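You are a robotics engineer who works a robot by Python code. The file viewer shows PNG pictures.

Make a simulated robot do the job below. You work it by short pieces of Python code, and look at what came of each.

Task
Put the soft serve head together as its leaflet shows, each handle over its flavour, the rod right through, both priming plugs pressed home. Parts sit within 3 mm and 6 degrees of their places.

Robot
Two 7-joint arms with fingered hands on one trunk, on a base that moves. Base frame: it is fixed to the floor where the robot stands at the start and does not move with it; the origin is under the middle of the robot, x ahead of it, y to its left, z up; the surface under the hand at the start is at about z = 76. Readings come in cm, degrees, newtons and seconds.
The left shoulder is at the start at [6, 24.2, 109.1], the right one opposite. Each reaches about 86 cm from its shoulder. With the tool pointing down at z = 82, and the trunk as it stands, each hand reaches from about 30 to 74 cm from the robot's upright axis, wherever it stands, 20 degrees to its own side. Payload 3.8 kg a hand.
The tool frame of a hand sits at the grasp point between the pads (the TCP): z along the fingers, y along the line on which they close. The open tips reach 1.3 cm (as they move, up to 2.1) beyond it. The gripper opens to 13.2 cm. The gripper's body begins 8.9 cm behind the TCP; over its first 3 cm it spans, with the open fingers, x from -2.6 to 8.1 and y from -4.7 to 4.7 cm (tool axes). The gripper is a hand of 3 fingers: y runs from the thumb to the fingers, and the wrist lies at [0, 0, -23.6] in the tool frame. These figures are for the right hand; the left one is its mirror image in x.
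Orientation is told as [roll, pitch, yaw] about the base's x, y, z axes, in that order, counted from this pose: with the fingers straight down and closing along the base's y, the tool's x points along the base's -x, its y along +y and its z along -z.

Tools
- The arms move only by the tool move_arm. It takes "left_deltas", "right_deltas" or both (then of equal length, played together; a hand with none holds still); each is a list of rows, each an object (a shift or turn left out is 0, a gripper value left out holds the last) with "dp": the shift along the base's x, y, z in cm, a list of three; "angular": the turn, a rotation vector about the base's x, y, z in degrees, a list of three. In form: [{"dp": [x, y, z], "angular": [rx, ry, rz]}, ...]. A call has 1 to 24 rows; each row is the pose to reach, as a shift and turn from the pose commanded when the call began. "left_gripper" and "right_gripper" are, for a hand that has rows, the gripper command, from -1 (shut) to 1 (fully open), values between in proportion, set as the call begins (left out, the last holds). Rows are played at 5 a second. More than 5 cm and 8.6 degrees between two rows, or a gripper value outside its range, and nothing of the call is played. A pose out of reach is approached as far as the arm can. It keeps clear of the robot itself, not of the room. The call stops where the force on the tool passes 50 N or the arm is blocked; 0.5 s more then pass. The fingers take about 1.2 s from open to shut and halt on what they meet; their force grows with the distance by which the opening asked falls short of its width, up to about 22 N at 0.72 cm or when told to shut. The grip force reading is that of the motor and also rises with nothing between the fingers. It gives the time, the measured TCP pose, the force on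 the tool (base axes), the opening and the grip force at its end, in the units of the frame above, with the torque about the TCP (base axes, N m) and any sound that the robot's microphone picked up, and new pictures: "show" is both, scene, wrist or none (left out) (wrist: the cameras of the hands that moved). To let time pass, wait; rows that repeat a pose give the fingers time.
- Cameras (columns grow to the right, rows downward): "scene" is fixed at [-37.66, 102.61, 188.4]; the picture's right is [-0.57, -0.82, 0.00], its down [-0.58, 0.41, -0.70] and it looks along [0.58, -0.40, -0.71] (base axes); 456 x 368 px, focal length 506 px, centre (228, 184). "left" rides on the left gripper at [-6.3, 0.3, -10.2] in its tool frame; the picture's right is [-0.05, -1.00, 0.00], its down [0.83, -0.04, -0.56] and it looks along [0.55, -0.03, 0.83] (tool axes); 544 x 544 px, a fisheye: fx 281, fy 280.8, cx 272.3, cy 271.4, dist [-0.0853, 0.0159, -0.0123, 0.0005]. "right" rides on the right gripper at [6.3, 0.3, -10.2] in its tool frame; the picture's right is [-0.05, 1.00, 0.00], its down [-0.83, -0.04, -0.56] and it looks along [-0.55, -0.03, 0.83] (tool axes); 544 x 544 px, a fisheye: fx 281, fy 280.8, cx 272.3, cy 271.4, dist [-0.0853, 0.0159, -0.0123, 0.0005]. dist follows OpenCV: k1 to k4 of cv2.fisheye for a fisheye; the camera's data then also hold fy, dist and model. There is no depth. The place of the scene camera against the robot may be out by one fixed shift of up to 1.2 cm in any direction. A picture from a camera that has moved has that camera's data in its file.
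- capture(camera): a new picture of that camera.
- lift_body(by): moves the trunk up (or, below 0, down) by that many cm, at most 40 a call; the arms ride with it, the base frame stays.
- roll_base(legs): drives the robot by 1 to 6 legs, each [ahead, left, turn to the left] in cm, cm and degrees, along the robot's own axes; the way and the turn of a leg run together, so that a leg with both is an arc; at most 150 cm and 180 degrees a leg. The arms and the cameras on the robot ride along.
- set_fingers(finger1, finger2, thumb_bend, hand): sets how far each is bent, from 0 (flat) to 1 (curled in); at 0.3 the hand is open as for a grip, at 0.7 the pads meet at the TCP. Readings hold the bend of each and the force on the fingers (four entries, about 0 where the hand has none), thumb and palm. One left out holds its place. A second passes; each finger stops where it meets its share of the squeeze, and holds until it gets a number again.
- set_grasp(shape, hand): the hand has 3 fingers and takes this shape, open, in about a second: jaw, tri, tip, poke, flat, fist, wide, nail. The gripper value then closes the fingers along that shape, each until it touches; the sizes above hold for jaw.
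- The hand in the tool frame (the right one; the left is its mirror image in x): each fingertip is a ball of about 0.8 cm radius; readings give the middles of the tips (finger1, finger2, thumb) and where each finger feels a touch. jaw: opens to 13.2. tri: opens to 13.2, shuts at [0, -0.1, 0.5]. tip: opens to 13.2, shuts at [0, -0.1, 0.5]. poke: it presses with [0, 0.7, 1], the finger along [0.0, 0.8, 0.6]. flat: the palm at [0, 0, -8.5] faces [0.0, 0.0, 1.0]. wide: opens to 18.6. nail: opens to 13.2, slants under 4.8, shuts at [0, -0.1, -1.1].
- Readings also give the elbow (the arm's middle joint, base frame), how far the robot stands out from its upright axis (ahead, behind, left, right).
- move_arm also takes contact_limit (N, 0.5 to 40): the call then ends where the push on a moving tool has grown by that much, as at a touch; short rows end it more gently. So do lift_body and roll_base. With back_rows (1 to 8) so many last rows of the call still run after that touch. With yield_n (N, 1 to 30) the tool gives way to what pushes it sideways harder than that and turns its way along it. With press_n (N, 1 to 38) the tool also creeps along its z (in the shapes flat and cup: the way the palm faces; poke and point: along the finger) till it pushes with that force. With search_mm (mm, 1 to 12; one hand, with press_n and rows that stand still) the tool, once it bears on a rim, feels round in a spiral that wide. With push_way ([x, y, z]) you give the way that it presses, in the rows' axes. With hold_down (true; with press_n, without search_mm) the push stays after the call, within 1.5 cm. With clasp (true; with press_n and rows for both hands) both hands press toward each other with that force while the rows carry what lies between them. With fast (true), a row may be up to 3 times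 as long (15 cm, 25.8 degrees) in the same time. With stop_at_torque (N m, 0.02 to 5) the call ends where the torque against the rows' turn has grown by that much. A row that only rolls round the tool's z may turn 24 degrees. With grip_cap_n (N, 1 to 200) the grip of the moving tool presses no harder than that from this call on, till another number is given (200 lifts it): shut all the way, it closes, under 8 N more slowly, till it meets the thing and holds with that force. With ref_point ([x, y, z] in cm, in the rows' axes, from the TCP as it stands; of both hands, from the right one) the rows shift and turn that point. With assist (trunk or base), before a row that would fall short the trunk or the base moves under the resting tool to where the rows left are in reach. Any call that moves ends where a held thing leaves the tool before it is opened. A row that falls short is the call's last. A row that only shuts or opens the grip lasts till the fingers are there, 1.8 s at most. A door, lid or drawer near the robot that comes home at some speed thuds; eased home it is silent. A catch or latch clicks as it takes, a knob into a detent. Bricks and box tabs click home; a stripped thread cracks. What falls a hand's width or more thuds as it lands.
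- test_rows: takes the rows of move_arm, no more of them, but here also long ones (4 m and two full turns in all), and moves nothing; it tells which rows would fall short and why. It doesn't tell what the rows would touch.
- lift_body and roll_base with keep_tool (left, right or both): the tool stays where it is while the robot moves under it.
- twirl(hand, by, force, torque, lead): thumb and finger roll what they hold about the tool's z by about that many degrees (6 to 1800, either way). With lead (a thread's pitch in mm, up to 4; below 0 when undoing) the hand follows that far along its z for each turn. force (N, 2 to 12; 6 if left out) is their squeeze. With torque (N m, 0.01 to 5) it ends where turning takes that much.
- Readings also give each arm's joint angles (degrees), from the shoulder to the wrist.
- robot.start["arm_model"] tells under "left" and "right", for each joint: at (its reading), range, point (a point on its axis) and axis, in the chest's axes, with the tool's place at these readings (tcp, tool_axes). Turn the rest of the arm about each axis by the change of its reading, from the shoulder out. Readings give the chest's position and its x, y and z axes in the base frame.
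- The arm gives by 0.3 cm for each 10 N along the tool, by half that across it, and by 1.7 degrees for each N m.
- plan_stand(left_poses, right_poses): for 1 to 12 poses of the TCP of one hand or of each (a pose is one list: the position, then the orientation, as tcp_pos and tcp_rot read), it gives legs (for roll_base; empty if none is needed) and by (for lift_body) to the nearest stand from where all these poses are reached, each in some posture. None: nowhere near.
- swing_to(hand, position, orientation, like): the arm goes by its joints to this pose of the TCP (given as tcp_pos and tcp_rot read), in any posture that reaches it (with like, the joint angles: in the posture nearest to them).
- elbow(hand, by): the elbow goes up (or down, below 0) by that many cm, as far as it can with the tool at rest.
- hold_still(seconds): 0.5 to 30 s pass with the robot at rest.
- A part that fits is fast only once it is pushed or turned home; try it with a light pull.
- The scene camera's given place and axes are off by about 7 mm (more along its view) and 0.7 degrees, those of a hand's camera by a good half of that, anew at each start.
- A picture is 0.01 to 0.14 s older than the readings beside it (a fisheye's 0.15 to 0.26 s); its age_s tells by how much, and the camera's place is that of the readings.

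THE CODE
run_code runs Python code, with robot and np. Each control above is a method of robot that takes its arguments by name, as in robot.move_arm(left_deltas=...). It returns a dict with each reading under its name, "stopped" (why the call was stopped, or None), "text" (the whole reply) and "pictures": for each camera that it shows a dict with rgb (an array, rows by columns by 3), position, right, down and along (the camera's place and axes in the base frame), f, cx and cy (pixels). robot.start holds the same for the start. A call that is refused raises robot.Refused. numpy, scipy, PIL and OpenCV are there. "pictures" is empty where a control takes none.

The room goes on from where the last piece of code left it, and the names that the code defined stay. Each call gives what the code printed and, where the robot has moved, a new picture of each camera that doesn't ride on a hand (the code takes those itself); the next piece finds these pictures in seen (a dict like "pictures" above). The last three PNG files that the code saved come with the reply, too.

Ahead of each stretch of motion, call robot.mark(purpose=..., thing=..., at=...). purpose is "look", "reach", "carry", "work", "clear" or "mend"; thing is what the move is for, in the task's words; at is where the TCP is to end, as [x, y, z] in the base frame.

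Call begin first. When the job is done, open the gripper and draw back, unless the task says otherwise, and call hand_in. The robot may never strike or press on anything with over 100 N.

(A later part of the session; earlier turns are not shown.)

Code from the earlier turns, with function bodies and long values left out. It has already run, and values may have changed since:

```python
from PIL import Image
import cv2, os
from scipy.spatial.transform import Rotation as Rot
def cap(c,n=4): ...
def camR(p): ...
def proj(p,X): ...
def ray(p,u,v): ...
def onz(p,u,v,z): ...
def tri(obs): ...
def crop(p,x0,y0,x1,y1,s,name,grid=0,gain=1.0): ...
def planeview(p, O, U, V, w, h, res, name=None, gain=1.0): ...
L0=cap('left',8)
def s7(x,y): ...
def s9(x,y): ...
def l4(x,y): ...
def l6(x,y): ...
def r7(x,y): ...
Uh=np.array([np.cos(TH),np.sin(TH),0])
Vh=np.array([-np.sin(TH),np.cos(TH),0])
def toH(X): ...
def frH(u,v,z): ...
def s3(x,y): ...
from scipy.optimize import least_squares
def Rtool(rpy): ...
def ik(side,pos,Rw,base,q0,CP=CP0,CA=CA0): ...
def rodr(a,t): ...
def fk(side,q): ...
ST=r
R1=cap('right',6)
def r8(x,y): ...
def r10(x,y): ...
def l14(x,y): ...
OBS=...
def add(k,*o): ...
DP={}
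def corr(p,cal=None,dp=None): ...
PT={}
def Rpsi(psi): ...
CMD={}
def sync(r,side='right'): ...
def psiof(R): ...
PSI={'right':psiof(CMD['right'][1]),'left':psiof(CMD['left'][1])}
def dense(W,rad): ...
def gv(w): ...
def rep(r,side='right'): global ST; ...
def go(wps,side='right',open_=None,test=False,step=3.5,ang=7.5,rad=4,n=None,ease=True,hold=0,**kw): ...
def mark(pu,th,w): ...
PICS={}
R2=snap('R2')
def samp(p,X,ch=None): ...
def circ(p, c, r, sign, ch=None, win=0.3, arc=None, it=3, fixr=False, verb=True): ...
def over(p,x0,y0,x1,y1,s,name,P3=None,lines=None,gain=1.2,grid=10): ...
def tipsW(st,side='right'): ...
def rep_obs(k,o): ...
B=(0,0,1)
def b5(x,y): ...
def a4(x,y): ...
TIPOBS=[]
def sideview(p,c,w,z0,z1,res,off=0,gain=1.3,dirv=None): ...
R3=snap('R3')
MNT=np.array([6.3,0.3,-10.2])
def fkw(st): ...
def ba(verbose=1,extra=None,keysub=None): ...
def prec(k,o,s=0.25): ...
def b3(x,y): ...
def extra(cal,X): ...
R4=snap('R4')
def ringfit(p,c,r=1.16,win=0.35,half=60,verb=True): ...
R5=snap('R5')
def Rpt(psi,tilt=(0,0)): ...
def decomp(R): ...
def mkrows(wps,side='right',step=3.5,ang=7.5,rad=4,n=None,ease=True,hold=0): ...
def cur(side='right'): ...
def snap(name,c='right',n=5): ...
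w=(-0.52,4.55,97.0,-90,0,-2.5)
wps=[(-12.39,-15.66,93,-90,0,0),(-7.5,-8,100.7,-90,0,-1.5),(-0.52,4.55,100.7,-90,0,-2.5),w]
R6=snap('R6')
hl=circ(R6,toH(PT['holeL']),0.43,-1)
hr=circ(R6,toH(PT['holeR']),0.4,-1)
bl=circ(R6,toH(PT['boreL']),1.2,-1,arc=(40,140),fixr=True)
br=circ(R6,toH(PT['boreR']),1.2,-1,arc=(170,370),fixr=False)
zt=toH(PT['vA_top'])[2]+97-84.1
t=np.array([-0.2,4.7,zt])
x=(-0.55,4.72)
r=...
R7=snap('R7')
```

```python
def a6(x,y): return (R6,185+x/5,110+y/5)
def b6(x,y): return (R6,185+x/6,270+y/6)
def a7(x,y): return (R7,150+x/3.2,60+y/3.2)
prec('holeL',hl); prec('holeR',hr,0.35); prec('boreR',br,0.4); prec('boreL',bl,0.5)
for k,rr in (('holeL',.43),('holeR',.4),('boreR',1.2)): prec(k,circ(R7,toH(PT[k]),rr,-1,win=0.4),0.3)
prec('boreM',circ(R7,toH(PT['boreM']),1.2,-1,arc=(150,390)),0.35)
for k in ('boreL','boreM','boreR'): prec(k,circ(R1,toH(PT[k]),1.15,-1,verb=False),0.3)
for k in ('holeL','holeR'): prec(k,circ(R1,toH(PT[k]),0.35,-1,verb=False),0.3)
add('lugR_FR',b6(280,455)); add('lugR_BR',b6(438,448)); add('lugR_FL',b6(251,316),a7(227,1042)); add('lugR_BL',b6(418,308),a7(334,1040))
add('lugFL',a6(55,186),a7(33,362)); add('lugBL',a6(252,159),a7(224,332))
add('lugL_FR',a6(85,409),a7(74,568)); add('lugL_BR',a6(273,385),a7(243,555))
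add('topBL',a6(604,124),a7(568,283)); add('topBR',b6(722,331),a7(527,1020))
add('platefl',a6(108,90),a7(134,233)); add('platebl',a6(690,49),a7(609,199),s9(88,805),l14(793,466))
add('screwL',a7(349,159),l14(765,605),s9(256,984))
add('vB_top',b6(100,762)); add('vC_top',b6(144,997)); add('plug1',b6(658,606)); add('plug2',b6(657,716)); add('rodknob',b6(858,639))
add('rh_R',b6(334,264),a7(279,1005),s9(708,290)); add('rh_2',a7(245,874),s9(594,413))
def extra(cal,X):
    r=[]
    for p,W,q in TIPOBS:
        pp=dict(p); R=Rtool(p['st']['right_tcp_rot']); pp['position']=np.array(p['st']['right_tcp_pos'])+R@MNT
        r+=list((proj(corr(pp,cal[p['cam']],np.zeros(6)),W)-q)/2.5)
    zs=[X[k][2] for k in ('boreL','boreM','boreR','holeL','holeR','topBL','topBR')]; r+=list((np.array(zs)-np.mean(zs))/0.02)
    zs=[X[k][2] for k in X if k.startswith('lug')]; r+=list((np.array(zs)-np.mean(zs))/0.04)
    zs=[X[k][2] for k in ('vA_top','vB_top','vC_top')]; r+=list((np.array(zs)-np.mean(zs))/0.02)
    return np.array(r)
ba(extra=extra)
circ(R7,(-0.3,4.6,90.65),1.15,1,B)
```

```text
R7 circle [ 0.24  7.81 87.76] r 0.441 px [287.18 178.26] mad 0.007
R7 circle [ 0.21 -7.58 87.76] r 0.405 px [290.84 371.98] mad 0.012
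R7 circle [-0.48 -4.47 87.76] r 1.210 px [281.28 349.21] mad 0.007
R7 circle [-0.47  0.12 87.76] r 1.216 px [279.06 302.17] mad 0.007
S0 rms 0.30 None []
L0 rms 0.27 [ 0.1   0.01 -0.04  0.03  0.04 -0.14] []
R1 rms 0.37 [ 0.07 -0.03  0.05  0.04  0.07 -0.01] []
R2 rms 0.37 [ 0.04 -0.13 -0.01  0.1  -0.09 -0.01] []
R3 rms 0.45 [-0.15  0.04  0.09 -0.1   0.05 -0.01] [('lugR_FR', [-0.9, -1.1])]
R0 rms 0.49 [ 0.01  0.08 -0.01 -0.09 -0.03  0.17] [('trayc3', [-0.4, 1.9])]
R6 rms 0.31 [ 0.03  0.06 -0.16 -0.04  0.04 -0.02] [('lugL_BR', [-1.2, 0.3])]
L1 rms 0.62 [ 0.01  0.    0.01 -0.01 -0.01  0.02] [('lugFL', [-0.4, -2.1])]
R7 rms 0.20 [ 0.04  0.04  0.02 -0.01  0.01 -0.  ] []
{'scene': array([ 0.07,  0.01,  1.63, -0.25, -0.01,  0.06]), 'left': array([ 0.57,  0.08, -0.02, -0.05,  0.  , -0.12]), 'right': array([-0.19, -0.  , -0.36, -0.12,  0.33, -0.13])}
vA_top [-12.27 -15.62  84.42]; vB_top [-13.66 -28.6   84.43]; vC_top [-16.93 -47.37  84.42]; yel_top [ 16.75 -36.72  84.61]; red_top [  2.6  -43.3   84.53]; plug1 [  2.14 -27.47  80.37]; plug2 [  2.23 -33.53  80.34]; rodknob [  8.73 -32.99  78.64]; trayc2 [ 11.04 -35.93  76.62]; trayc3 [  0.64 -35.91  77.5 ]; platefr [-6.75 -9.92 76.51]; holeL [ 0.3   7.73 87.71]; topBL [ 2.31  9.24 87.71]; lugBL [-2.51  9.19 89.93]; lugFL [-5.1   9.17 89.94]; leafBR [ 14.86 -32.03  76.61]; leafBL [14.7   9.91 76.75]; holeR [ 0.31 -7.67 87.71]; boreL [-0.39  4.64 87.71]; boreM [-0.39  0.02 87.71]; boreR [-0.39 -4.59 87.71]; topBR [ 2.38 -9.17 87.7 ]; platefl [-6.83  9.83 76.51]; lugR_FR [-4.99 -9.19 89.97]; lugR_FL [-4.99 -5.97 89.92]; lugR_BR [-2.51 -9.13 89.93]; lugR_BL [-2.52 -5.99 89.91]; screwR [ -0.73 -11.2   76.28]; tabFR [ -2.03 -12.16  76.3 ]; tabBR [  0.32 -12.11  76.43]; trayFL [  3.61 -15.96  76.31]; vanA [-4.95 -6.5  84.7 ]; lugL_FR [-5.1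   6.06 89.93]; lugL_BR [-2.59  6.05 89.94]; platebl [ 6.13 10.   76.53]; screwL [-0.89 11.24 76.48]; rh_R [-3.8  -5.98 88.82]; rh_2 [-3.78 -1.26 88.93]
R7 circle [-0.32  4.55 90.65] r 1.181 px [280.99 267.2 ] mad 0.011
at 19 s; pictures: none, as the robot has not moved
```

```python
CMD['right']=(frH(-0.58,4.70,90.25),Rpt(-90,(-0.7,-2.2))); PSI['right']=-90
OFF=np.array([0.03,0.12,0.0])
LOG=[]
def go(wps,side='right',open_=None,test=False,step=3.5,ang=7.5,rad=4,n=None,ease=True,hold=0,pre=0,**kw):
    rows,end,ps=mkrows(wps,side,step,ang,rad,n,ease,hold+pre)
    if pre: rows=[{'dp':[0.,0.,0.],'angular':[0.,0.,0.]}]*pre+rows[:len(rows)-pre]
    if test:
        print(len(rows),robot.test_rows(**{side+'_deltas':rows})['text']); return
    a={side+'_deltas':rows}; p0,R0_=CMD[side]
    if open_ is not None: a[side+'_gripper']=gv(open_)
    r=robot.move_arm(**a,**kw); rep(r,side)
    meas=frH(*(toH(r[side+'_tcp_pos'])-(OFF if side=='right' else 0)))
    if 'press_n' in kw or 'yield_n' in kw:
        CMD[side]=(meas,end[1]); PSI[side]=ps; print('   (pos synced)')
    elif r['stopped'] and "row's line" in r['stopped']:
        Pp=np.array([[0,0,0]]+[x['dp'] for x in rows]); A=np.array([[0,0,0]]+[x['angular'] for x in rows])
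        t=np.linspace(0,len(rows),2000); Q=np.stack([np.interp(t,np.arange(len(Pp)),Pp[:,j]) for j in range(3)],1)
        i=np.linalg.norm(p0+Q-meas,axis=1).argmin(); an=np.array([np.interp(t[i],np.arange(len(Pp)),A[:,j]) for j in range(3)])
        CMD[side]=(p0+Q[i],Rot.from_rotvec(np.radians(an)).as_matrix()@R0_); PSI[side]=ps; print('   cmd now',cur(side))
    elif r['stopped'] or np.linalg.norm(meas-end[0])>1.0:
        sync(r,side); ps2=psiof(CMD[side][1]); PSI[side]=ps2+360*round((ps-ps2)/360); print('   (synced)')
    else:
        CMD[side]=end; PSI[side]=ps; d=toH(r[side+'_tcp_pos'])-toH(end[0]); LOG.append(d); print('   read-cmd',d)
    if r.get(side+'_touch') is not None: print('   touch',r[side+'_touch'])
    return r
mark('clear','draw valve',(-0.58,4.7,94))
r=go([(-0.58,4.7,93.5,-90,-0.7,-2.2)],open_=3.8,pre=2,step=2,ease=False)
w=(-13.87,-28.63,84.1,-90)
mark('reach','second draw valve',w)
r=go([(-2,1.5,95.5,-90),(-13.87,-28.63,93,-90),w],open_=4.2,rad=[3,5],step=4)
R8=snap('R8')
t=toH(PT['vB_top']); o=circ(R8,t,1.15,1,B); print(o[1:],'first valve at grasp was (277.0,260.1) with 0.15 to go; held 281,266.5')
over(R8,150,100,400,460,3,'a.png',P3=tipsW(ST))
```

```text
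t 21.3 stopped: None | uvz [-0.34  4.86 93.53] rot [2.3, -0.5, -68.0] psi -90.3 | F [ 0.23  1.09 -0.4 ] T [0.02 0.02 0.  ] | w 3.79 gf 0.1
   ff [0.0, 0.1, 0.1, 0.0, 0.1, 0.0] tips [[1.2, 2.68, 0.51], [-1.24, 2.62, 0.52], [-0.01, -2.84, 0.45]] q [126.2, 18.3, -81.7, 64.2, 101.0, -88.0, 72.5]
    ["right joints allow a turn about the tool's z of: [100.0, -240.0]"]
   read-cmd [0.24 0.16 0.03]
t 24.3 stopped: None | uvz [-13.74 -28.36  84.01] rot [0.0, 0.3, -67.8] psi -90.1 | F [ 0.23 -0.74  0.3 ] T [ 0.    0.   -0.02] | w 4.19 gf 0.1
   ff [0.1, 0.0, 0.0, 0.1, 0.0, 0.0] tips [[1.11, 2.92, 0.54], [-1.14, 2.96, 0.49], [0.05, -2.97, 0.4]] q [103.4, 80.4, -84.5, 132.3, 89.1, -75.3, 75.2]
    ["right joints allow a turn about the tool's z of: [90.0, -240.0]"]
   read-cmd [ 0.13  0.27 -0.09]
R8 circle [-13.62 -28.51  84.43] r 1.125 px [281.45 267.51] mad 0.017
(np.float64(281.45307642834655), np.float64(267.5136035776038)) first valve at grasp was (277.0,260.1) with 0.15 to go; held 281,266.5
at 24 s; pictures: scene, a.png
```

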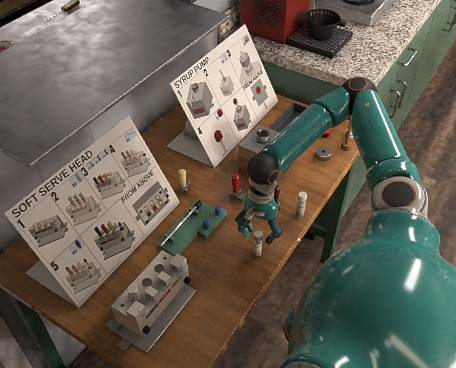

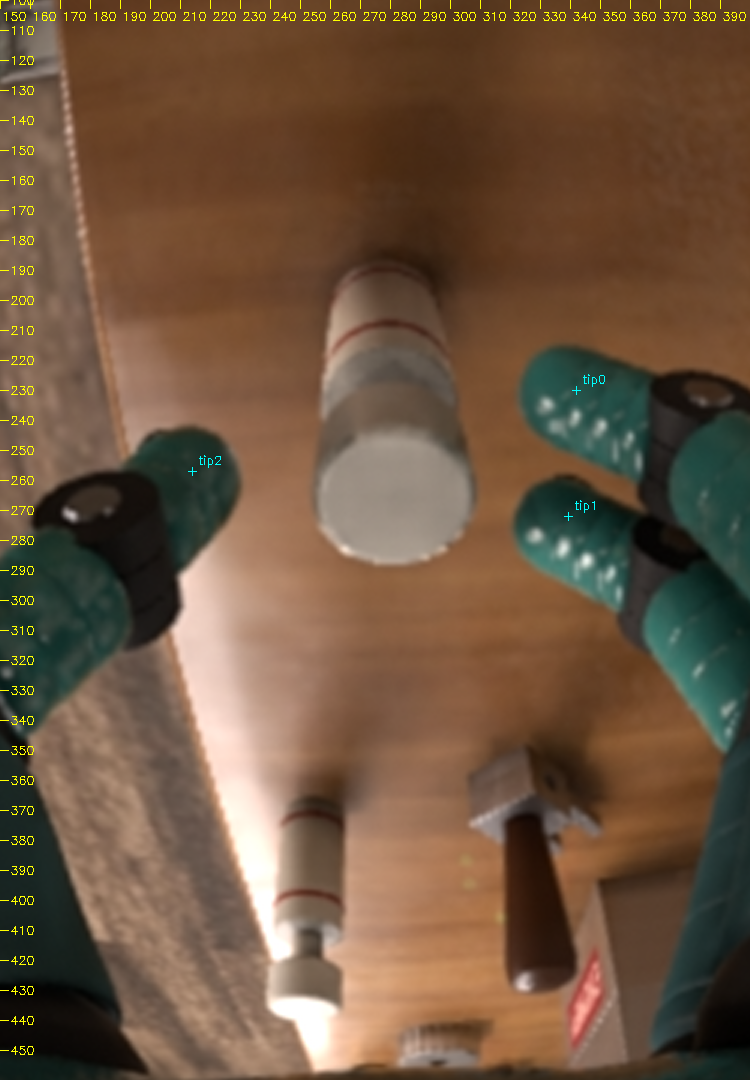

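```python
def close(cap_n=15,rows=6,side='right'):
    r=robot.move_arm(**{side+'_deltas':[{'dp':[0.,0.,0.]}]*rows,side+'_gripper':-1.0},grip_cap_n=cap_n); rep(r,side); print('   touch',r.get(side+'_touch')); return r
def valvepose(p,c):
    t=np.array(c,float); o=circ(p,t,1.15,1,B); q=corr(p); top=toH(onz(q,o[1],o[2],t[2]))
    a=ringfit(p,top-[0,0,4.05]); b=ringfit(p,a-[0,0,3.4]); return top,a,b
prec('vB_top',o)
r=close()
ff=r['right_finger forces']
if min(ff[0],ff[1],ff[4])>2:
    w=(-0.58,0.08,96.6,-90,-0.5,-2.2)
    mark('carry','second draw valve',(-0.58,0.08,90.3))
    r=go([(-13.87,-28.63,91,-90,0,0),(-7,-12,100.7,-90,0,-1.2),(-0.58,0.08,100.7,-90,-0.5,-2.2),w],step=3.3,rad=[4,5,2])
    R9=snap('R9')
    valvepose(R9,(-0.4,0,96.93))
    prec('holeL',circ(R9,toH(PT['holeL']),0.43,-1)); prec('holeR',circ(R9,toH(PT['holeR']),0.4,-1))
    circ(R9,toH(PT['boreM']),1.2,-1,arc=(45,135),fixr=True)
    circ(R9,(-0.39,4.64,90.6),1.15,1,B)
    over(R9,170,60,350,340,4,'a.png',P3={})
```

```text
t 26.4 stopped: None | uvz [-13.78 -28.37  83.98] rot [0.0, 0.3, -67.8] psi -90.1 | F [ 0.89 -0.47 -0.6 ] T [0.   0.01 0.01] | w 1.66 gf 14.8
   ff [6.2, 7.3, 0.0, 0.0, 13.2, 0.1] tips [[1.12, 1.43, 0.52], [-1.23, 1.59, 0.54], [0.03, -1.58, 0.37]] q [103.4, 80.4, -84.6, 132.4, 89.0, -75.2, 75.3]
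    ["right joints allow a turn about the tool's z of: [90.0, -240.0]"]
   touch [[0.83, 1.07, 0.48], [-0.77, 1.17, 0.53], [-0.08, -0.94, 0.45]]
t 30.0 stopped: None | uvz [-0.45  0.07 96.73] rot [2.2, -0.2, -67.9] psi -90.2 | F [-0.22  0.52 -1.6 ] T [ 0.03 -0.01  0.01] | w 1.66 gf 14.9
   ff [6.5, 7.6, 0.1, 0.0, 13.1, 0.0] tips [[1.12, 1.43, 0.52], [-1.23, 1.59, 0.54], [0.02, -1.42, 0.26]] q [127.2, 28.0, -80.9, 73.8, 103.3, -89.5, 73.0]
    ["right joints allow a turn about the tool's z of: [100.0, -240.0]"]
   read-cmd [ 0.13 -0.01  0.13]
   touch [[0.87, 1.09, 0.49], [-0.78, 1.27, 0.5], [-0.02, -0.95, 0.39]]
R9 circle [-0.14 -0.48 96.93] r 1.208 px [282.18 270.31] mad 0.021
R9 ring [-0.07 -0.28 92.88] mad 0.006
R9 ring [-0.04 -0.26 89.48] mad 0.012
R9 circle [ 0.36  7.64 87.71] r 0.428 px [274.54  92.95] mad 0.009
R9 circle [ 0.25 -7.64 87.71] r 0.413 px [281.62 279.68] mad 0.024
R9 circle [-0.31  0.07 87.71] r 1.200 px [270.27 193.49] mad 0.010
R9 circle [-0.37  4.48 90.6 ] r 1.158 px [267.08 139.66] mad 0.013
at 30 s; pictures: scene, a.png
```

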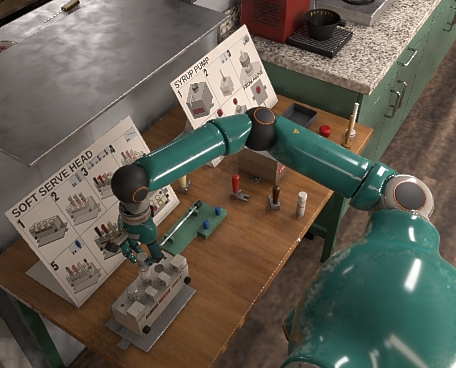

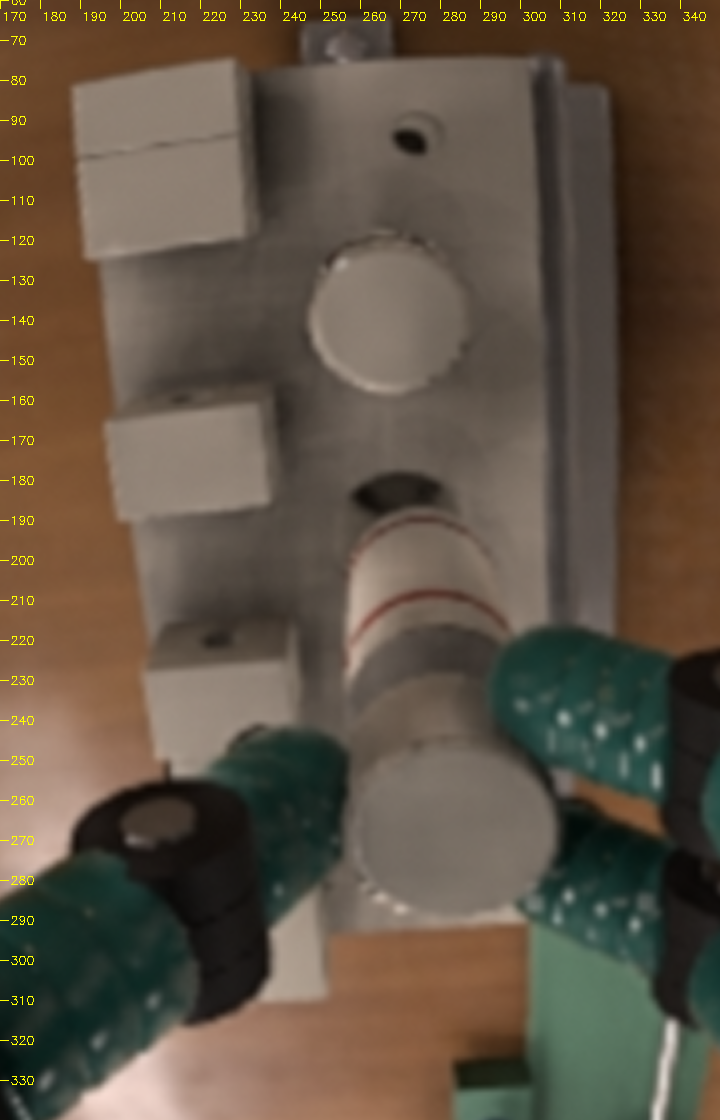

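```python
RMN=np.mean([Rtool(p['st']['right_tcp_rot']).T@camR(p) for p in (R2,R3,R4,R6,R7,R8,R9)],0); U_,_,V_=np.linalg.svd(RMN); RMN=U_@V_
print(np.mean([Rtool(p['st']['right_tcp_rot']).T@(p['position']-p['st']['right_tcp_pos']) for p in (R2,R3,R4,R6,R7,R8,R9)],0))
def hand(p):
    q=corr(p,np.zeros(6)); R=camR(q)@RMN.T; return q['position']-R@MNT,R
def pnp(p,obs,verb=True):
    X=np.array([o[0] for o in obs]); uv=np.array([o[1:3] for o in obs]); sg=np.array([o[3] for o in obs])[:,None]
    s=least_squares(lambda d:np.r_[((proj(corr(p,None,d),X)-uv)/sg).ravel(),d/np.array([.1,.1,.1,.12,.12,.12])],np.zeros(6),loss='soft_l1',f_scale=2)
    DP[p['name']]=s.x; e=proj(corr(p),X)-uv
    h,R=hand(p)
    if verb: print(p['name'],'pnp',s.x,'res',np.abs(e).max(1).round(1),'hand',toH(h),decomp(R),'hand-cmd',toH(h)-toH(p['cmd'][0]) if p.get('cmd') else None)
def pnpk(p,verb=True): pnp(p,[(PT[k],o[1],o[2],o[3] if len(o)>3 else 0.7) for k in OBS if k in PT for o in OBS[k] if o[0]['name']==p['name']],verb)
def a9(x,y): return (R9,170+x/4,60+y/4)
OBS['holeR']=[o for o in OBS['holeR'] if o[0]['name']!='R9']
add('lugFL',a9(72,88)); add('lugBL',a9(235,60)); add('lugL_FR',a9(86,260)); add('lugL_BR',a9(246,238)); add('lugR_BR',a9(327,999)); add('topBL',a9(528,58))
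prec('boreM',circ(R9,toH(PT['boreM']),1.2,-1,arc=(50,130),fixr=True),0.5)
pnpk(R9)
for p in (R2,R3,R6,R7): print(p['name'],toH(hand(p)[0]),toH(hand(p)[0])-toH(p['cmd'][0]))
top,a,b=valvepose(R9,(-0.3,-0.1,hand(R9)[0][2]+0.30))
valvepose(R6,(-0.3,4.6,hand(R6)[0][2]+0.30))
circ(R9,(-0.39,4.64,90.6),1.15,1,B)
```

```text
[  6.21   0.28 -10.29]
R9 circle [-0.31  0.07 87.71] r 1.200 px [270.21 193.47] mad 0.011
R9 pnp [-0.06  0.11 -0.34 -0.04 -0.05  0.03] res [0.2 0.7 0.6 0.6 0.4 0.2 0.5 1. ] hand [-0.48 -0.06 97.03] (np.float64(-90.19305007237183), array([-0.24, -2.21])) hand-cmd [ 0.1  -0.14  0.43]
R2 [-12.39 -14.99  89.43] [-0.04  0.21 -0.07]
R3 [-12.32 -15.77  84.26] [0.07 0.01 0.06]
R6 [-0.61  4.66 97.33] [-0.09  0.11  0.33]
R7 [-0.53  4.74 90.45] [ 0.06 -0.08  0.18]
R9 circle [-0.23 -0.35 97.33] r 1.202 px [282.17 270.31] mad 0.020
R9 ring [-0.15 -0.17 93.28] mad 0.005
R9 ring [-0.13 -0.15 89.88] mad 0.012
R6 circle [-0.39  4.57 97.63] r 1.163 px [281.46 266.53] mad 0.019
R6 ring [-0.34  4.68 93.58] mad 0.005
R6 ring [-0.32  4.72 90.18] mad 0.028
R9 circle [-0.45  4.53 90.6 ] r 1.182 px [267.08 139.67] mad 0.013
at 30 s; pictures: none, as the robot has not moved
```

```python
x=(-0.73,0.32)
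r=go([(x[0],x[1],96.1,-90,-1.1,-1.6),(x[0],x[1],89.8,-90,-1.1,-1.6)],step=0.55,rad=0.2,contact_limit=7)
R10=snap('R10')
over(R10,150,40,400,400,3.2,'a.png',P3={})
```

```text
t 33.7 stopped: stopped in row 15 (right hand): the force on the tool changed by as much as was asked; the commanded pose now lies on the row's line, as far along as the tool got | uvz [-0.69  0.28 90.33] rot [1.7, -0.9, -67.8] psi -90.1 | F [ 1.35 -2.5   0.8 ] T [-0.04  0.03  0.01] | w 1.56 gf 14.8
   ff [6.8, 9.5, 0.0, 0.0, 13.0, 0.0] tips [[1.12, 1.43, 0.52], [-1.23, 1.59, 0.54], [0.01, -1.45, 0.41]] q [121.5, 25.8, -83.0, 75.1, 98.6, -85.4, 74.8]
    ["right joints allow a turn about the tool's z of: [100.0, -240.0]", "stopped in row 15 (right hand): the force on the tool changed by as much as was asked; the commanded pose now lies on the row's line, as far along as the tool got"]
   cmd now [ -0.73   0.32  90.33 -90.    -1.1   -1.6 ]
   touch [[0.75, 0.94, 0.33], [-0.83, 1.21, 0.47], [-0.11, -0.96, 0.35]]
at 34 s; pictures: scene, a.png
```

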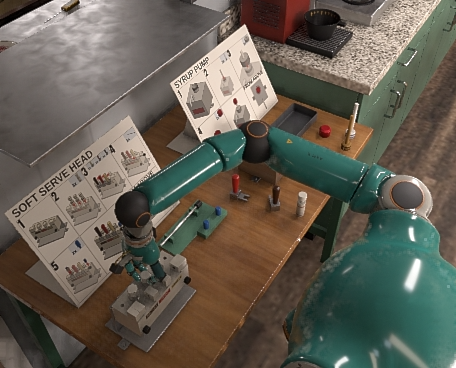

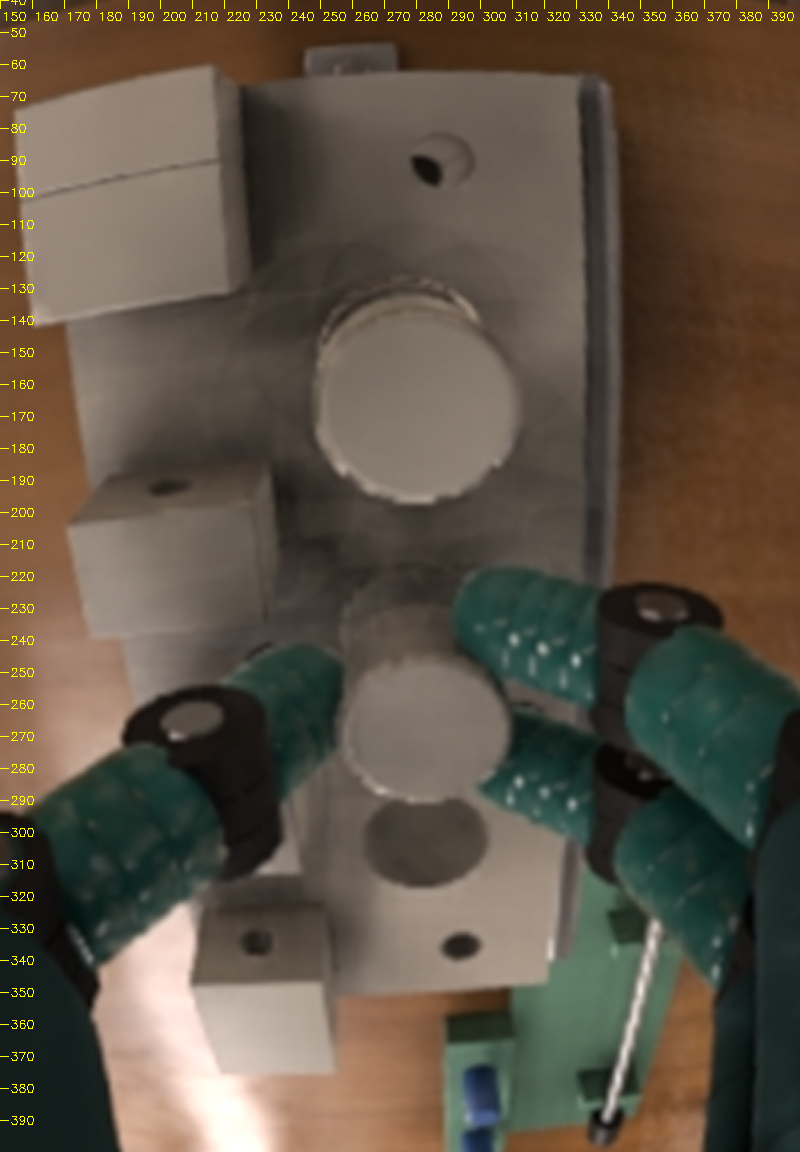

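```python
def a10(x,y): return (R10,150+x/3.2,40+y/3.2)
for k,rr in (('holeL',.43),('holeR',.4)): prec(k,circ(R10,toH(PT[k]),rr,-1,win=0.35,arc=(-60,170) if k=='holeL' else None),0.35)
prec('boreR',circ(R10,toH(PT['boreR']),1.2,-1,arc=(150,390)),0.35)
add('lugFL',a10(13,112)); add('lugBL',a10(213,66)); add('lugL_FR',a10(34,326)); add('lugL_BR',a10(229,294)); add('lugR_FL',a10(193,984)); add('lugR_BL',a10(331,979)); add('lugR_FR',a10(220,1075)); add('lugR_BR',a10(335,1072)); add('topBR',a10(547,985)); add('topBL',a10(578,75)); add('rh_R',a10(256,942))
add('lug1_FL',a10(69,528),a9(104,421),a6(114,591)); add('lug1_BL',a10(257,504),a9(263,401),a6(293,575)); add('lug1_FR',a10(92,638),a9(118,521)); add('lug1_BR',a10(266,627),a9(272,505))
pnpk(R10)
mark('clear','second draw valve',(-0.73,0.32,93.5))
r=go([(-0.73,0.32,93.5,-90,-1.1,-1.6)],open_=3.8,pre=2,step=2,ease=False)
w=(-17.15,-47.42,84.1,-90)
wps=[(-2,-2.5,95.5,-90),(-17.15,-47.42,93,-90),w]
go(wps,test=True,rad=[3,5],step=4.2)
mark('reach','third draw valve',w)
r=go(wps,open_=4.2,rad=[3,5],step=4.2)
R11=snap('R11')
t=toH(PT['vC_top']); o=circ(R11,t,1.15,1,B); print(o[1:],'aim 281,265.5')
over(R11,100,60,500,460,2.5,'a.png',P3=tipsW(ST))
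```

```text
R10 circle [ 0.28  7.7  87.71] r 0.460 px [288.2  89.9] mad 0.004
R10 circle [ 0.32 -7.67 87.71] r 0.411 px [293.96 335.74] mad 0.005
R10 circle [-0.38 -4.59 87.71] r 1.215 px [282.82 303.32] mad 0.006
R10 pnp [ 0.   -0.   -0.07  0.01 -0.04  0.02] res [0.4 0.7 0.5 0.3 0.1 0.  1.3 1.1 0.2 0.6 3.3 0.5 1.6 0.3] hand [-0.74  0.25 90.39] (np.float64(-90.14527030955568), array([-0.95, -1.77])) hand-cmd [-0.01 -0.07  0.06]
t 35.8 stopped: None | uvz [-0.89  0.43 93.26] rot [1.7, -0.9, -67.9] psi -90.2 | F [-0.18 -1.22  0.5 ] T [ 0.01 -0.01  0.05] | w 3.81 gf 0.1
   ff [0.0, 0.0, 0.0, 0.0, 0.0, 0.0] tips [[1.24, 2.62, 0.52], [-1.21, 2.71, 0.51], [-0.06, -2.8, 0.42]] q [123.7, 26.4, -81.0, 74.4, 100.3, -88.3, 74.3]
    ["right joints allow a turn about the tool's z of: [100.0, -240.0]"]
   read-cmd [-0.16  0.11 -0.24]
16 every row is in reach
right fingertips at the last pose, as now bent (base frame): [[32.7, 31.7, 83.5], [33.6, 29.4, 83.5], [28.1, 28.5, 83.6]]
t 39.5 stopped: None | uvz [-17.18 -47.29  83.98] rot [0.1, 0.1, -67.9] psi -90.2 | F [-0.23 -0.56  0.2 ] T [-0.01 -0.02  0.  ] | w 4.2 gf 0.0
   ff [0.0, 0.0, 0.0, 0.0, 0.0, 0.0] tips [[1.14, 2.91, 0.49], [-1.25, 2.9, 0.5], [-0.01, -3.07, 0.39]] q [90.9, 113.1, -84.6, 129.6, 94.1, -65.9, 37.4]
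    ["right joints allow a turn about the tool's z of: [130.0, -210.0]"]
   read-cmd [-0.03  0.13 -0.12]
R11 circle [-16.98 -47.56  84.42] r 1.141 px [281.17 268.62] mad 0.008
(np.float64(281.1720324590226), np.float64(268.61685982307307)) aim 281,265.5
at 39 s; pictures: scene, a.png
```

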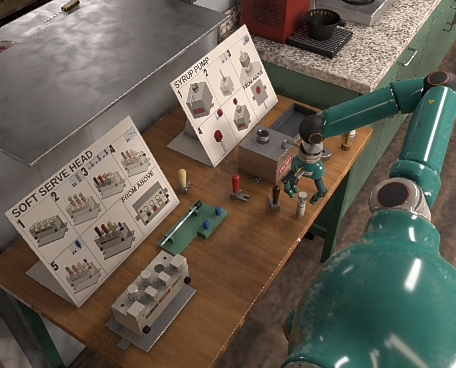

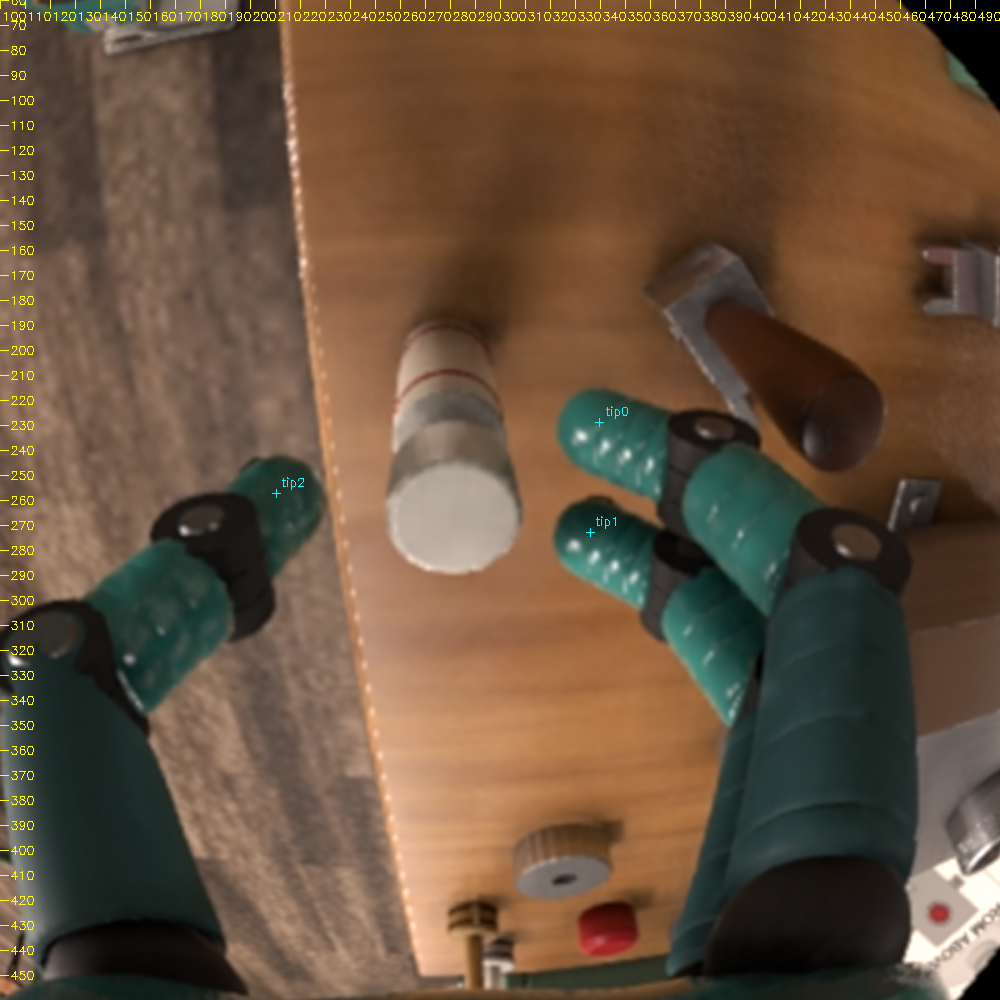

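```python
prec('vC_top',o)
r=go([(-17.15,-47.57,84.1,-90)],open_=0,n=1,ease=False,hold=5,grip_cap_n=15)
ff=r['right_finger forces']
if min(ff[0],ff[1],ff[4])>2:
    w=(-0.65,-4.48,96.6,-90,-0.7,-1.9)
    mark('carry','third draw valve',(-0.65,-4.5,90.3))
    r=go([(-17.15,-47.57,91,-90,0,0),(-8,-20,100.7,-90,0,-1.2),(-0.65,-4.48,100.7,-90,-0.7,-1.9),w],step=3.8,rad=[4,6,2])
    R12=snap('R12')
    prec('holeL',circ(R12,toH(PT['holeL']),0.43,-1,arc=(-60,200)),0.5)
    prec('boreR',circ(R12,toH(PT['boreR']),1.2,-1,arc=(50,130),fixr=True),0.5)
    over(R12,170,10,350,300,4,'a.png')
```

```text
t 41.2 stopped: None | uvz [-17.21 -47.38  83.91] rot [0.1, 0.0, -67.9] psi -90.2 | F [ 1.2  -0.49  0.5 ] T [-0.02 -0.02 -0.02] | w 1.49 gf 10.6
   ff [4.0, 5.7, 0.0, 0.0, 9.9, 0.0] tips [[1.21, 1.62, 0.48], [-1.22, 1.68, 0.48], [0.03, -1.56, 0.44]] q [90.9, 113.1, -84.6, 129.4, 94.1, -65.9, 37.3]
    ["right joints allow a turn about the tool's z of: [130.0, -210.0]"]
   read-cmd [-0.06  0.19 -0.19]
   touch [[0.85, 1.26, 0.52], [-0.83, 1.17, 0.49], [-0.17, -0.9, 0.38]]
t 45.7 stopped: None | uvz [-0.64 -4.46 96.43] rot [2.0, -0.8, -67.9] psi -90.2 | F [ 0.27  0.65 -0.1 ] T [0.   0.03 0.  ] | w 1.5 gf 15.0
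   ff [6.5, 8.0, 0.1, 0.0, 13.3, 0.0] tips [[1.25, 1.49, 0.5], [-1.19, 1.63, 0.46], [0.03, -1.56, 0.44]] q [124.7, 35.4, -79.5, 81.9, 102.0, -90.4, 73.7]
    ["right joints allow a turn about the tool's z of: [100.0, -240.0]"]
   read-cmd [ 0.01  0.02 -0.17]
   touch [[0.83, 1.09, 0.49], [-0.8, 1.12, 0.55], [0.0, -0.83, 0.45]]
R12 circle [ 0.3   7.68 87.71] r 0.443 px [273.73  39.02] mad 0.005
R12 circle [-0.35 -4.49 87.71] r 1.200 px [272.95 196.79] mad 0.006
at 46 s; pictures: scene, a.png
```

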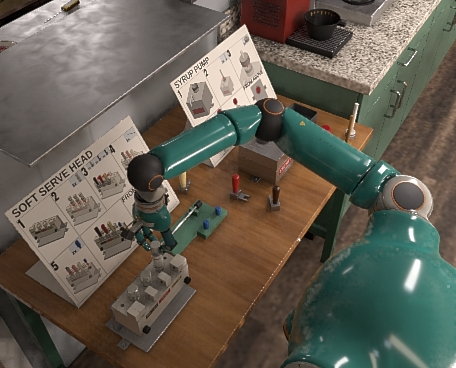

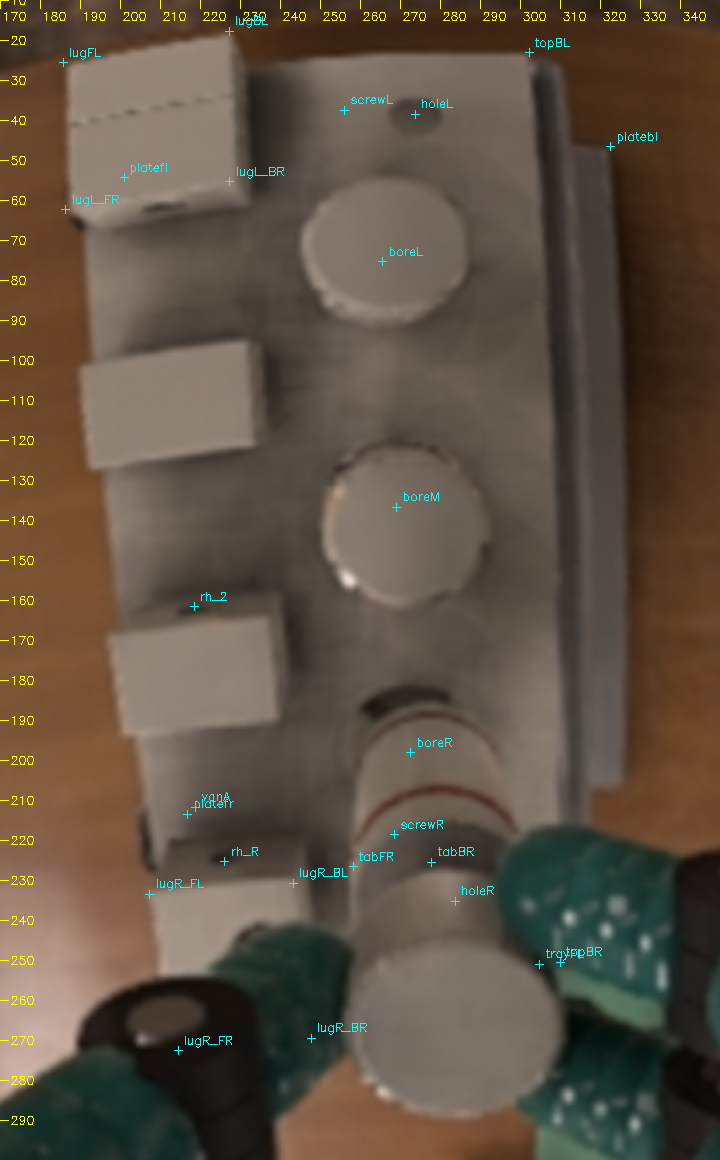

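```python
def a12(x,y): return (R12,170+x/4,10+y/4)
add('lugFL',a12(68,66)); add('lugBL',a12(231,36)); add('lugL_FR',a12(68,211)); add('lugL_BR',a12(231,183)); add('topBL',a12(529,54)); add('platebl',a12(608,148))
add('lug1_FL',a12(80,366)); add('lug1_BL',a12(249,340)); add('lug1_FR',a12(89,469)); add('lug1_BR',a12(254,445))
add('lug2_FL',a12(109,634),a9(145,675)); add('lug2_BL',a12(267,615),a9(292,658)); add('lug2_FR',a12(123,736),a7(190,968)); add('lug2_BR',a12(278,719),a7(318,968))
OBS['lug2_FL'].append(a7(178,920)); OBS['lug2_BL'].append(a7(313,912)); OBS['lug2_FR'].pop(); OBS['lug2_BR'].pop(); OBS['lug2_BR'].append(a6(333,935))
add('lugR_FL',a12(146,886)); add('lugR_BL',a12(297,875)); add('rh_R',a12(221,857)); add('rh_2',a9(217,639))
ba(extra=extra,verbose=1,keysub=[k for k in OBS if k.startswith(('lug','bore','hole','rh','top'))])
for p in (R6,R7,R9,R10,R12): print(p['name'],toH(hand(p)[0]),toH(hand(p)[0])-toH(p['cmd'][0]),decomp(hand(p)[1]))
top,a,b=valvepose(R12,(-0.3,-4.6,hand(R12)[0][2]+0.40))
for v_ in (4.64,0.02): circ(R12,(-0.39,v_,90.6),1.15,1,B)
```

```text
S0 rms 0.30 None []
L0 rms 0.26 [ 0.1   0.   -0.04  0.04  0.05 -0.13] []
R1 rms 0.40 [ 0.08 -0.05  0.08  0.05  0.07  0.02] []
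R2 rms 0.41 [ 0.04 -0.15  0.01  0.1  -0.08 -0.01] [('vC_top', [-0.1, 1.3])]
R3 rms 0.52 [-0.15  0.01  0.12 -0.1   0.06 -0.02] [('lugR_FR', [-1.1, -1.4])]
R0 rms 0.50 [-0.01  0.08 -0.   -0.11 -0.03  0.17] [('trayc3', [-0.4, 1.9])]
R6 rms 0.29 [ 0.04  0.04 -0.08 -0.03  0.04 -0.03] []
R8 rms 0.02 [-0.03  0.05  0.   -0.02 -0.01  0.  ] []
R11 rms 0.02 [ 0.02 -0.05 -0.    0.02  0.01 -0.  ] []
L1 rms 0.66 [ 0.    0.    0.01 -0.02 -0.01  0.02] [('lugFL', [-0.5, -2.2])]
R7 rms 0.35 [ 0.05  0.02  0.1  -0.    0.01 -0.01] [('lugL_BR', [1.5, -0.2])]
R9 rms 0.33 [-0.05  0.07 -0.22 -0.02 -0.04  0.02] []
R10 rms 0.53 [ 0.01 -0.03  0.01  0.01 -0.02  0.03] [('lugR_BL', [-2.4, 0.2])]
R12 rms 0.36 [ 0.02  0.06 -0.06 -0.01  0.03 -0.05] []
{'scene': array([ 0.01, -0.01,  1.69, -0.27,  0.01,  0.02]), 'left': array([ 0.57,  0.05,  0.02, -0.05,  0.01, -0.12]), 'right': array([-0.18,  0.  , -0.34, -0.11,  0.29, -0.18])}
holeL [ 0.3   7.7  87.66]; topBL [ 2.31  9.21 87.66]; lugBL [-2.51  9.14 89.84]; lugFL [-5.09  9.12 89.85]; holeR [ 0.32 -7.67 87.66]; boreL [-0.39  4.62 87.65]; boreM [-0.39  0.02 87.66]; boreR [-0.37 -4.58 87.65]; topBR [ 2.37 -9.21 87.65]; lugR_FR [-4.99 -9.19 89.9 ]; lugR_FL [-4.98 -5.97 89.85]; lugR_BR [-2.5  -9.13 89.85]; lugR_BL [-2.44 -5.98 89.82]; lugL_FR [-5.08  6.01 89.84]; lugL_BR [-2.55  6.   89.85]; rh_R [-3.81 -6.   88.76]; rh_2 [-3.79 -1.31 88.83]; lug1_FL [-5.04  3.16 89.85]; lug1_BL [-2.45  3.18 89.85]; lug1_FR [-5.05  1.42 89.84]; lug1_BR [-2.5   1.4  89.86]; lug2_FL [-5.02 -1.43 89.86]; lug2_BL [-2.44 -1.38 89.84]; lug2_BR [-2.48 -3.16 89.86]
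R6 [-0.59  4.63 97.25] [-0.07  0.08  0.25] (np.float64(-90.18497942738581), array([ 0.07, -2.49]))
R7 [-0.52  4.71 90.38] [ 0.07 -0.11  0.11] (np.float64(-90.23137281520829), array([-0.55, -2.23]))
R9 [-0.46 -0.09 96.91] [ 0.12 -0.17  0.31] (np.float64(-90.17668940040294), array([-0.22, -2.21]))
R10 [-0.73  0.23 90.31] [ 0.   -0.09 -0.02] (np.float64(-90.13871409723012), array([-0.95, -1.79]))
R12 [-0.56 -4.47 96.51] [ 0.09  0.01 -0.09] (np.float64(-90.12646382220139), array([-0.7 , -2.06]))
R12 circle [-0.22 -4.64 96.91] r 1.135 px [284.37 268.97] mad 0.017
R12 ring [-0.18 -4.52 92.86] mad 0.006
R12 ring [-0.12 -4.52 89.46] mad 0.008
R12 circle [-0.39  4.48 90.6 ] r 1.188 px [266.37  71.8 ] mad 0.016
R12 circle [-0.34 -0.01 90.6 ] r 1.206 px [271.13 141.66] mad 0.018
at 46 s; pictures: none, as the robot has not moved
```

```python
x=(-0.78,-4.52)
r=go([(x[0],x[1],96.1,-90,-0.8,-1.3),(x[0],x[1],89.8,-90,-0.8,-1.3)],step=0.55,rad=0.2,contact_limit=7)
R13=snap('R13')
over(R13,130,0,400,400,3,'a.png',P3={})
```

```text
t 49.5 stopped: stopped in row 15 (right hand): the force on the tool changed by as much as was asked; the commanded pose now lies on the row's line, as far along as the tool got | uvz [-0.76 -4.29 90.23] rot [1.3, -0.6, -67.9] psi -90.2 | F [ 0.38 -0.91  1.4 ] T [-0.04 -0.02  0.  ] | w 1.54 gf 15.5
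   ff [7.1, 9.4, 0.1, 0.0, 14.6, 0.0] tips [[1.13, 1.5, 0.37], [-1.19, 1.63, 0.46], [0.03, -1.56, 0.44]] q [120.3, 34.2, -82.8, 83.4, 98.8, -85.0, 74.6]
    ["right joints allow a turn about the tool's z of: [100.0, -240.0]", "stopped in row 15 (right hand): the force on the tool changed by as much as was asked; the commanded pose now lies on the row's line, as far along as the tool got"]
   cmd now [ -0.78  -4.52  90.23 -90.    -0.8   -1.3 ]
   touch [[0.83, 1.05, 0.4], [-0.8, 1.15, 0.56], [0.01, -0.95, 0.37]]
at 50 s; pictures: scene, a.png
```

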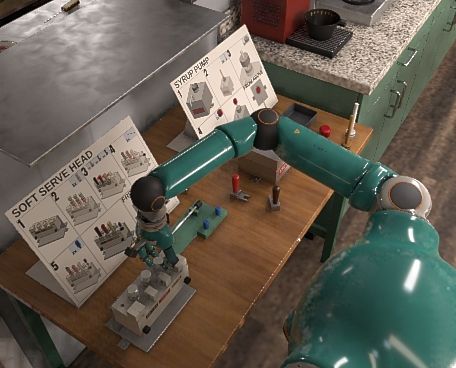

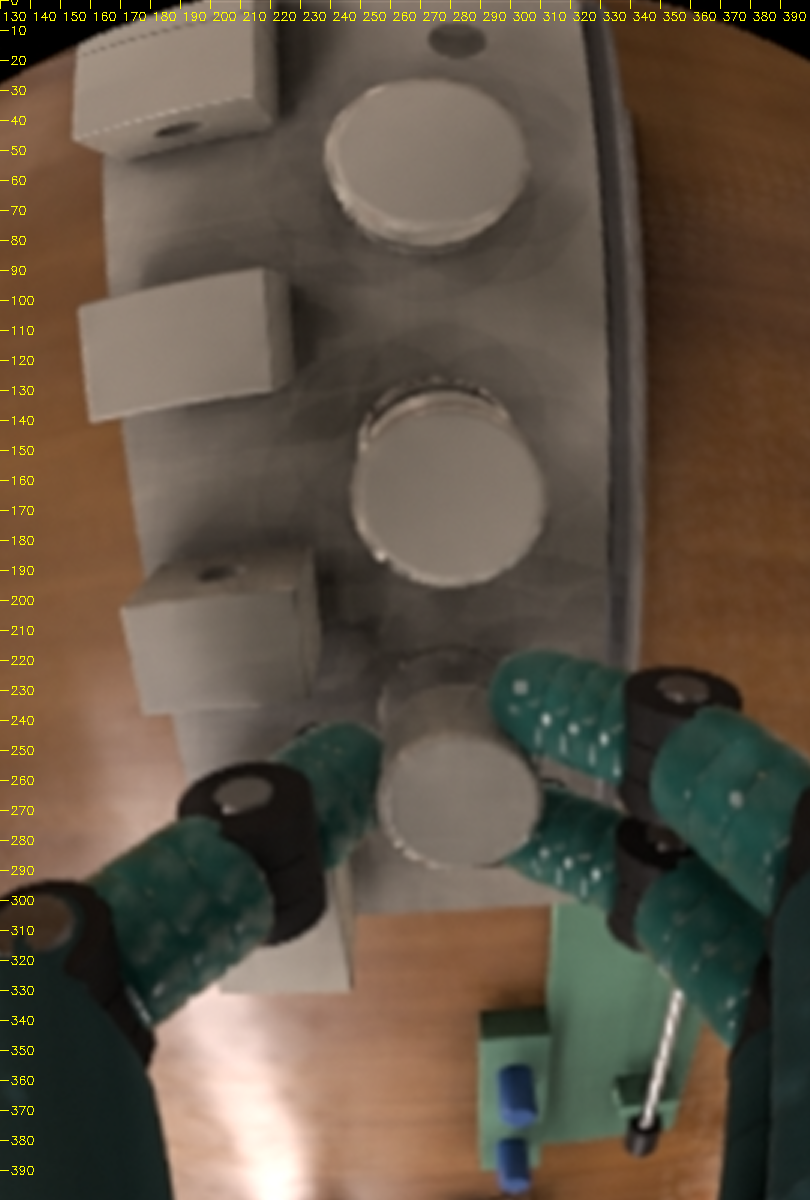

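```python
def topview(p,c,z,w,res,gain=1.3,tick=1):
    q=corr(p); o=planeview(q,frH(c[0]+w/2,c[1]+w/2,z),-Vh,-Uh,w,w,res,None,gain)
    for u in np.arange(np.ceil(c[0]-w/2),c[0]+w/2,tick):
        y=int(round((c[0]+w/2-u)*res)); cv2.line(o,(0,y),(10,y),(255,255,0),1); cv2.putText(o,'%g'%u,(12,y+4),0,0.4,(255,255,0),1)
    for v in np.arange(np.ceil(c[1]-w/2),c[1]+w/2,tick):
        x=int(round((c[1]+w/2-v)*res)); cv2.line(o,(x,0),(x,10),(255,255,0),1); cv2.putText(o,'%g'%v,(x-10,22),0,0.4,(255,255,0),1)
    cv2.putText(o,'%s z=%.1f'%(p['name'],z),(40,o.shape[0]-8),0,0.5,(255,255,255),1)
    return o
def tile(ims,cols,name):
    h=max(i.shape[0] for i in ims); w=max(i.shape[1] for i in ims); rows=(len(ims)+cols-1)//cols
    W=np.zeros((h*rows,w*cols,3),np.uint8)
    for k,i in enumerate(ims): W[(k//cols)*h:(k//cols)*h+i.shape[0],(k%cols)*w:(k%cols)*w+i.shape[1]]=i
    Image.fromarray(W).save(name)
tile([topview(L0,(1.5,-43.3),78.3,8,55),topview(L0,(-8.7,-46.2),78.3,8,55),topview(L0,(17.2,-38),78.3,8,55),topview(R11,(1.5,-43.3),78.3,8,55,1.6),topview(R11,(-8.7,-46.2),78.3,8,55,1.6),topview(R8,(-8.7,-46.2),78.3,8,55,1.6)],3,'a.png')
tile([crop(R8,295,335,365,445,8,None,10,1.7),crop(R3,280,390,350,460,8,None,10,1.7)],2,'b.png')
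tile([crop(R11,335,140,544,270,6,None,10,1.7),crop(R6,220,385,320,440,12,None,10,1.5)],1,'c.png')
```

```text
at 50 s; pictures: a.png, b.png, c.png
```

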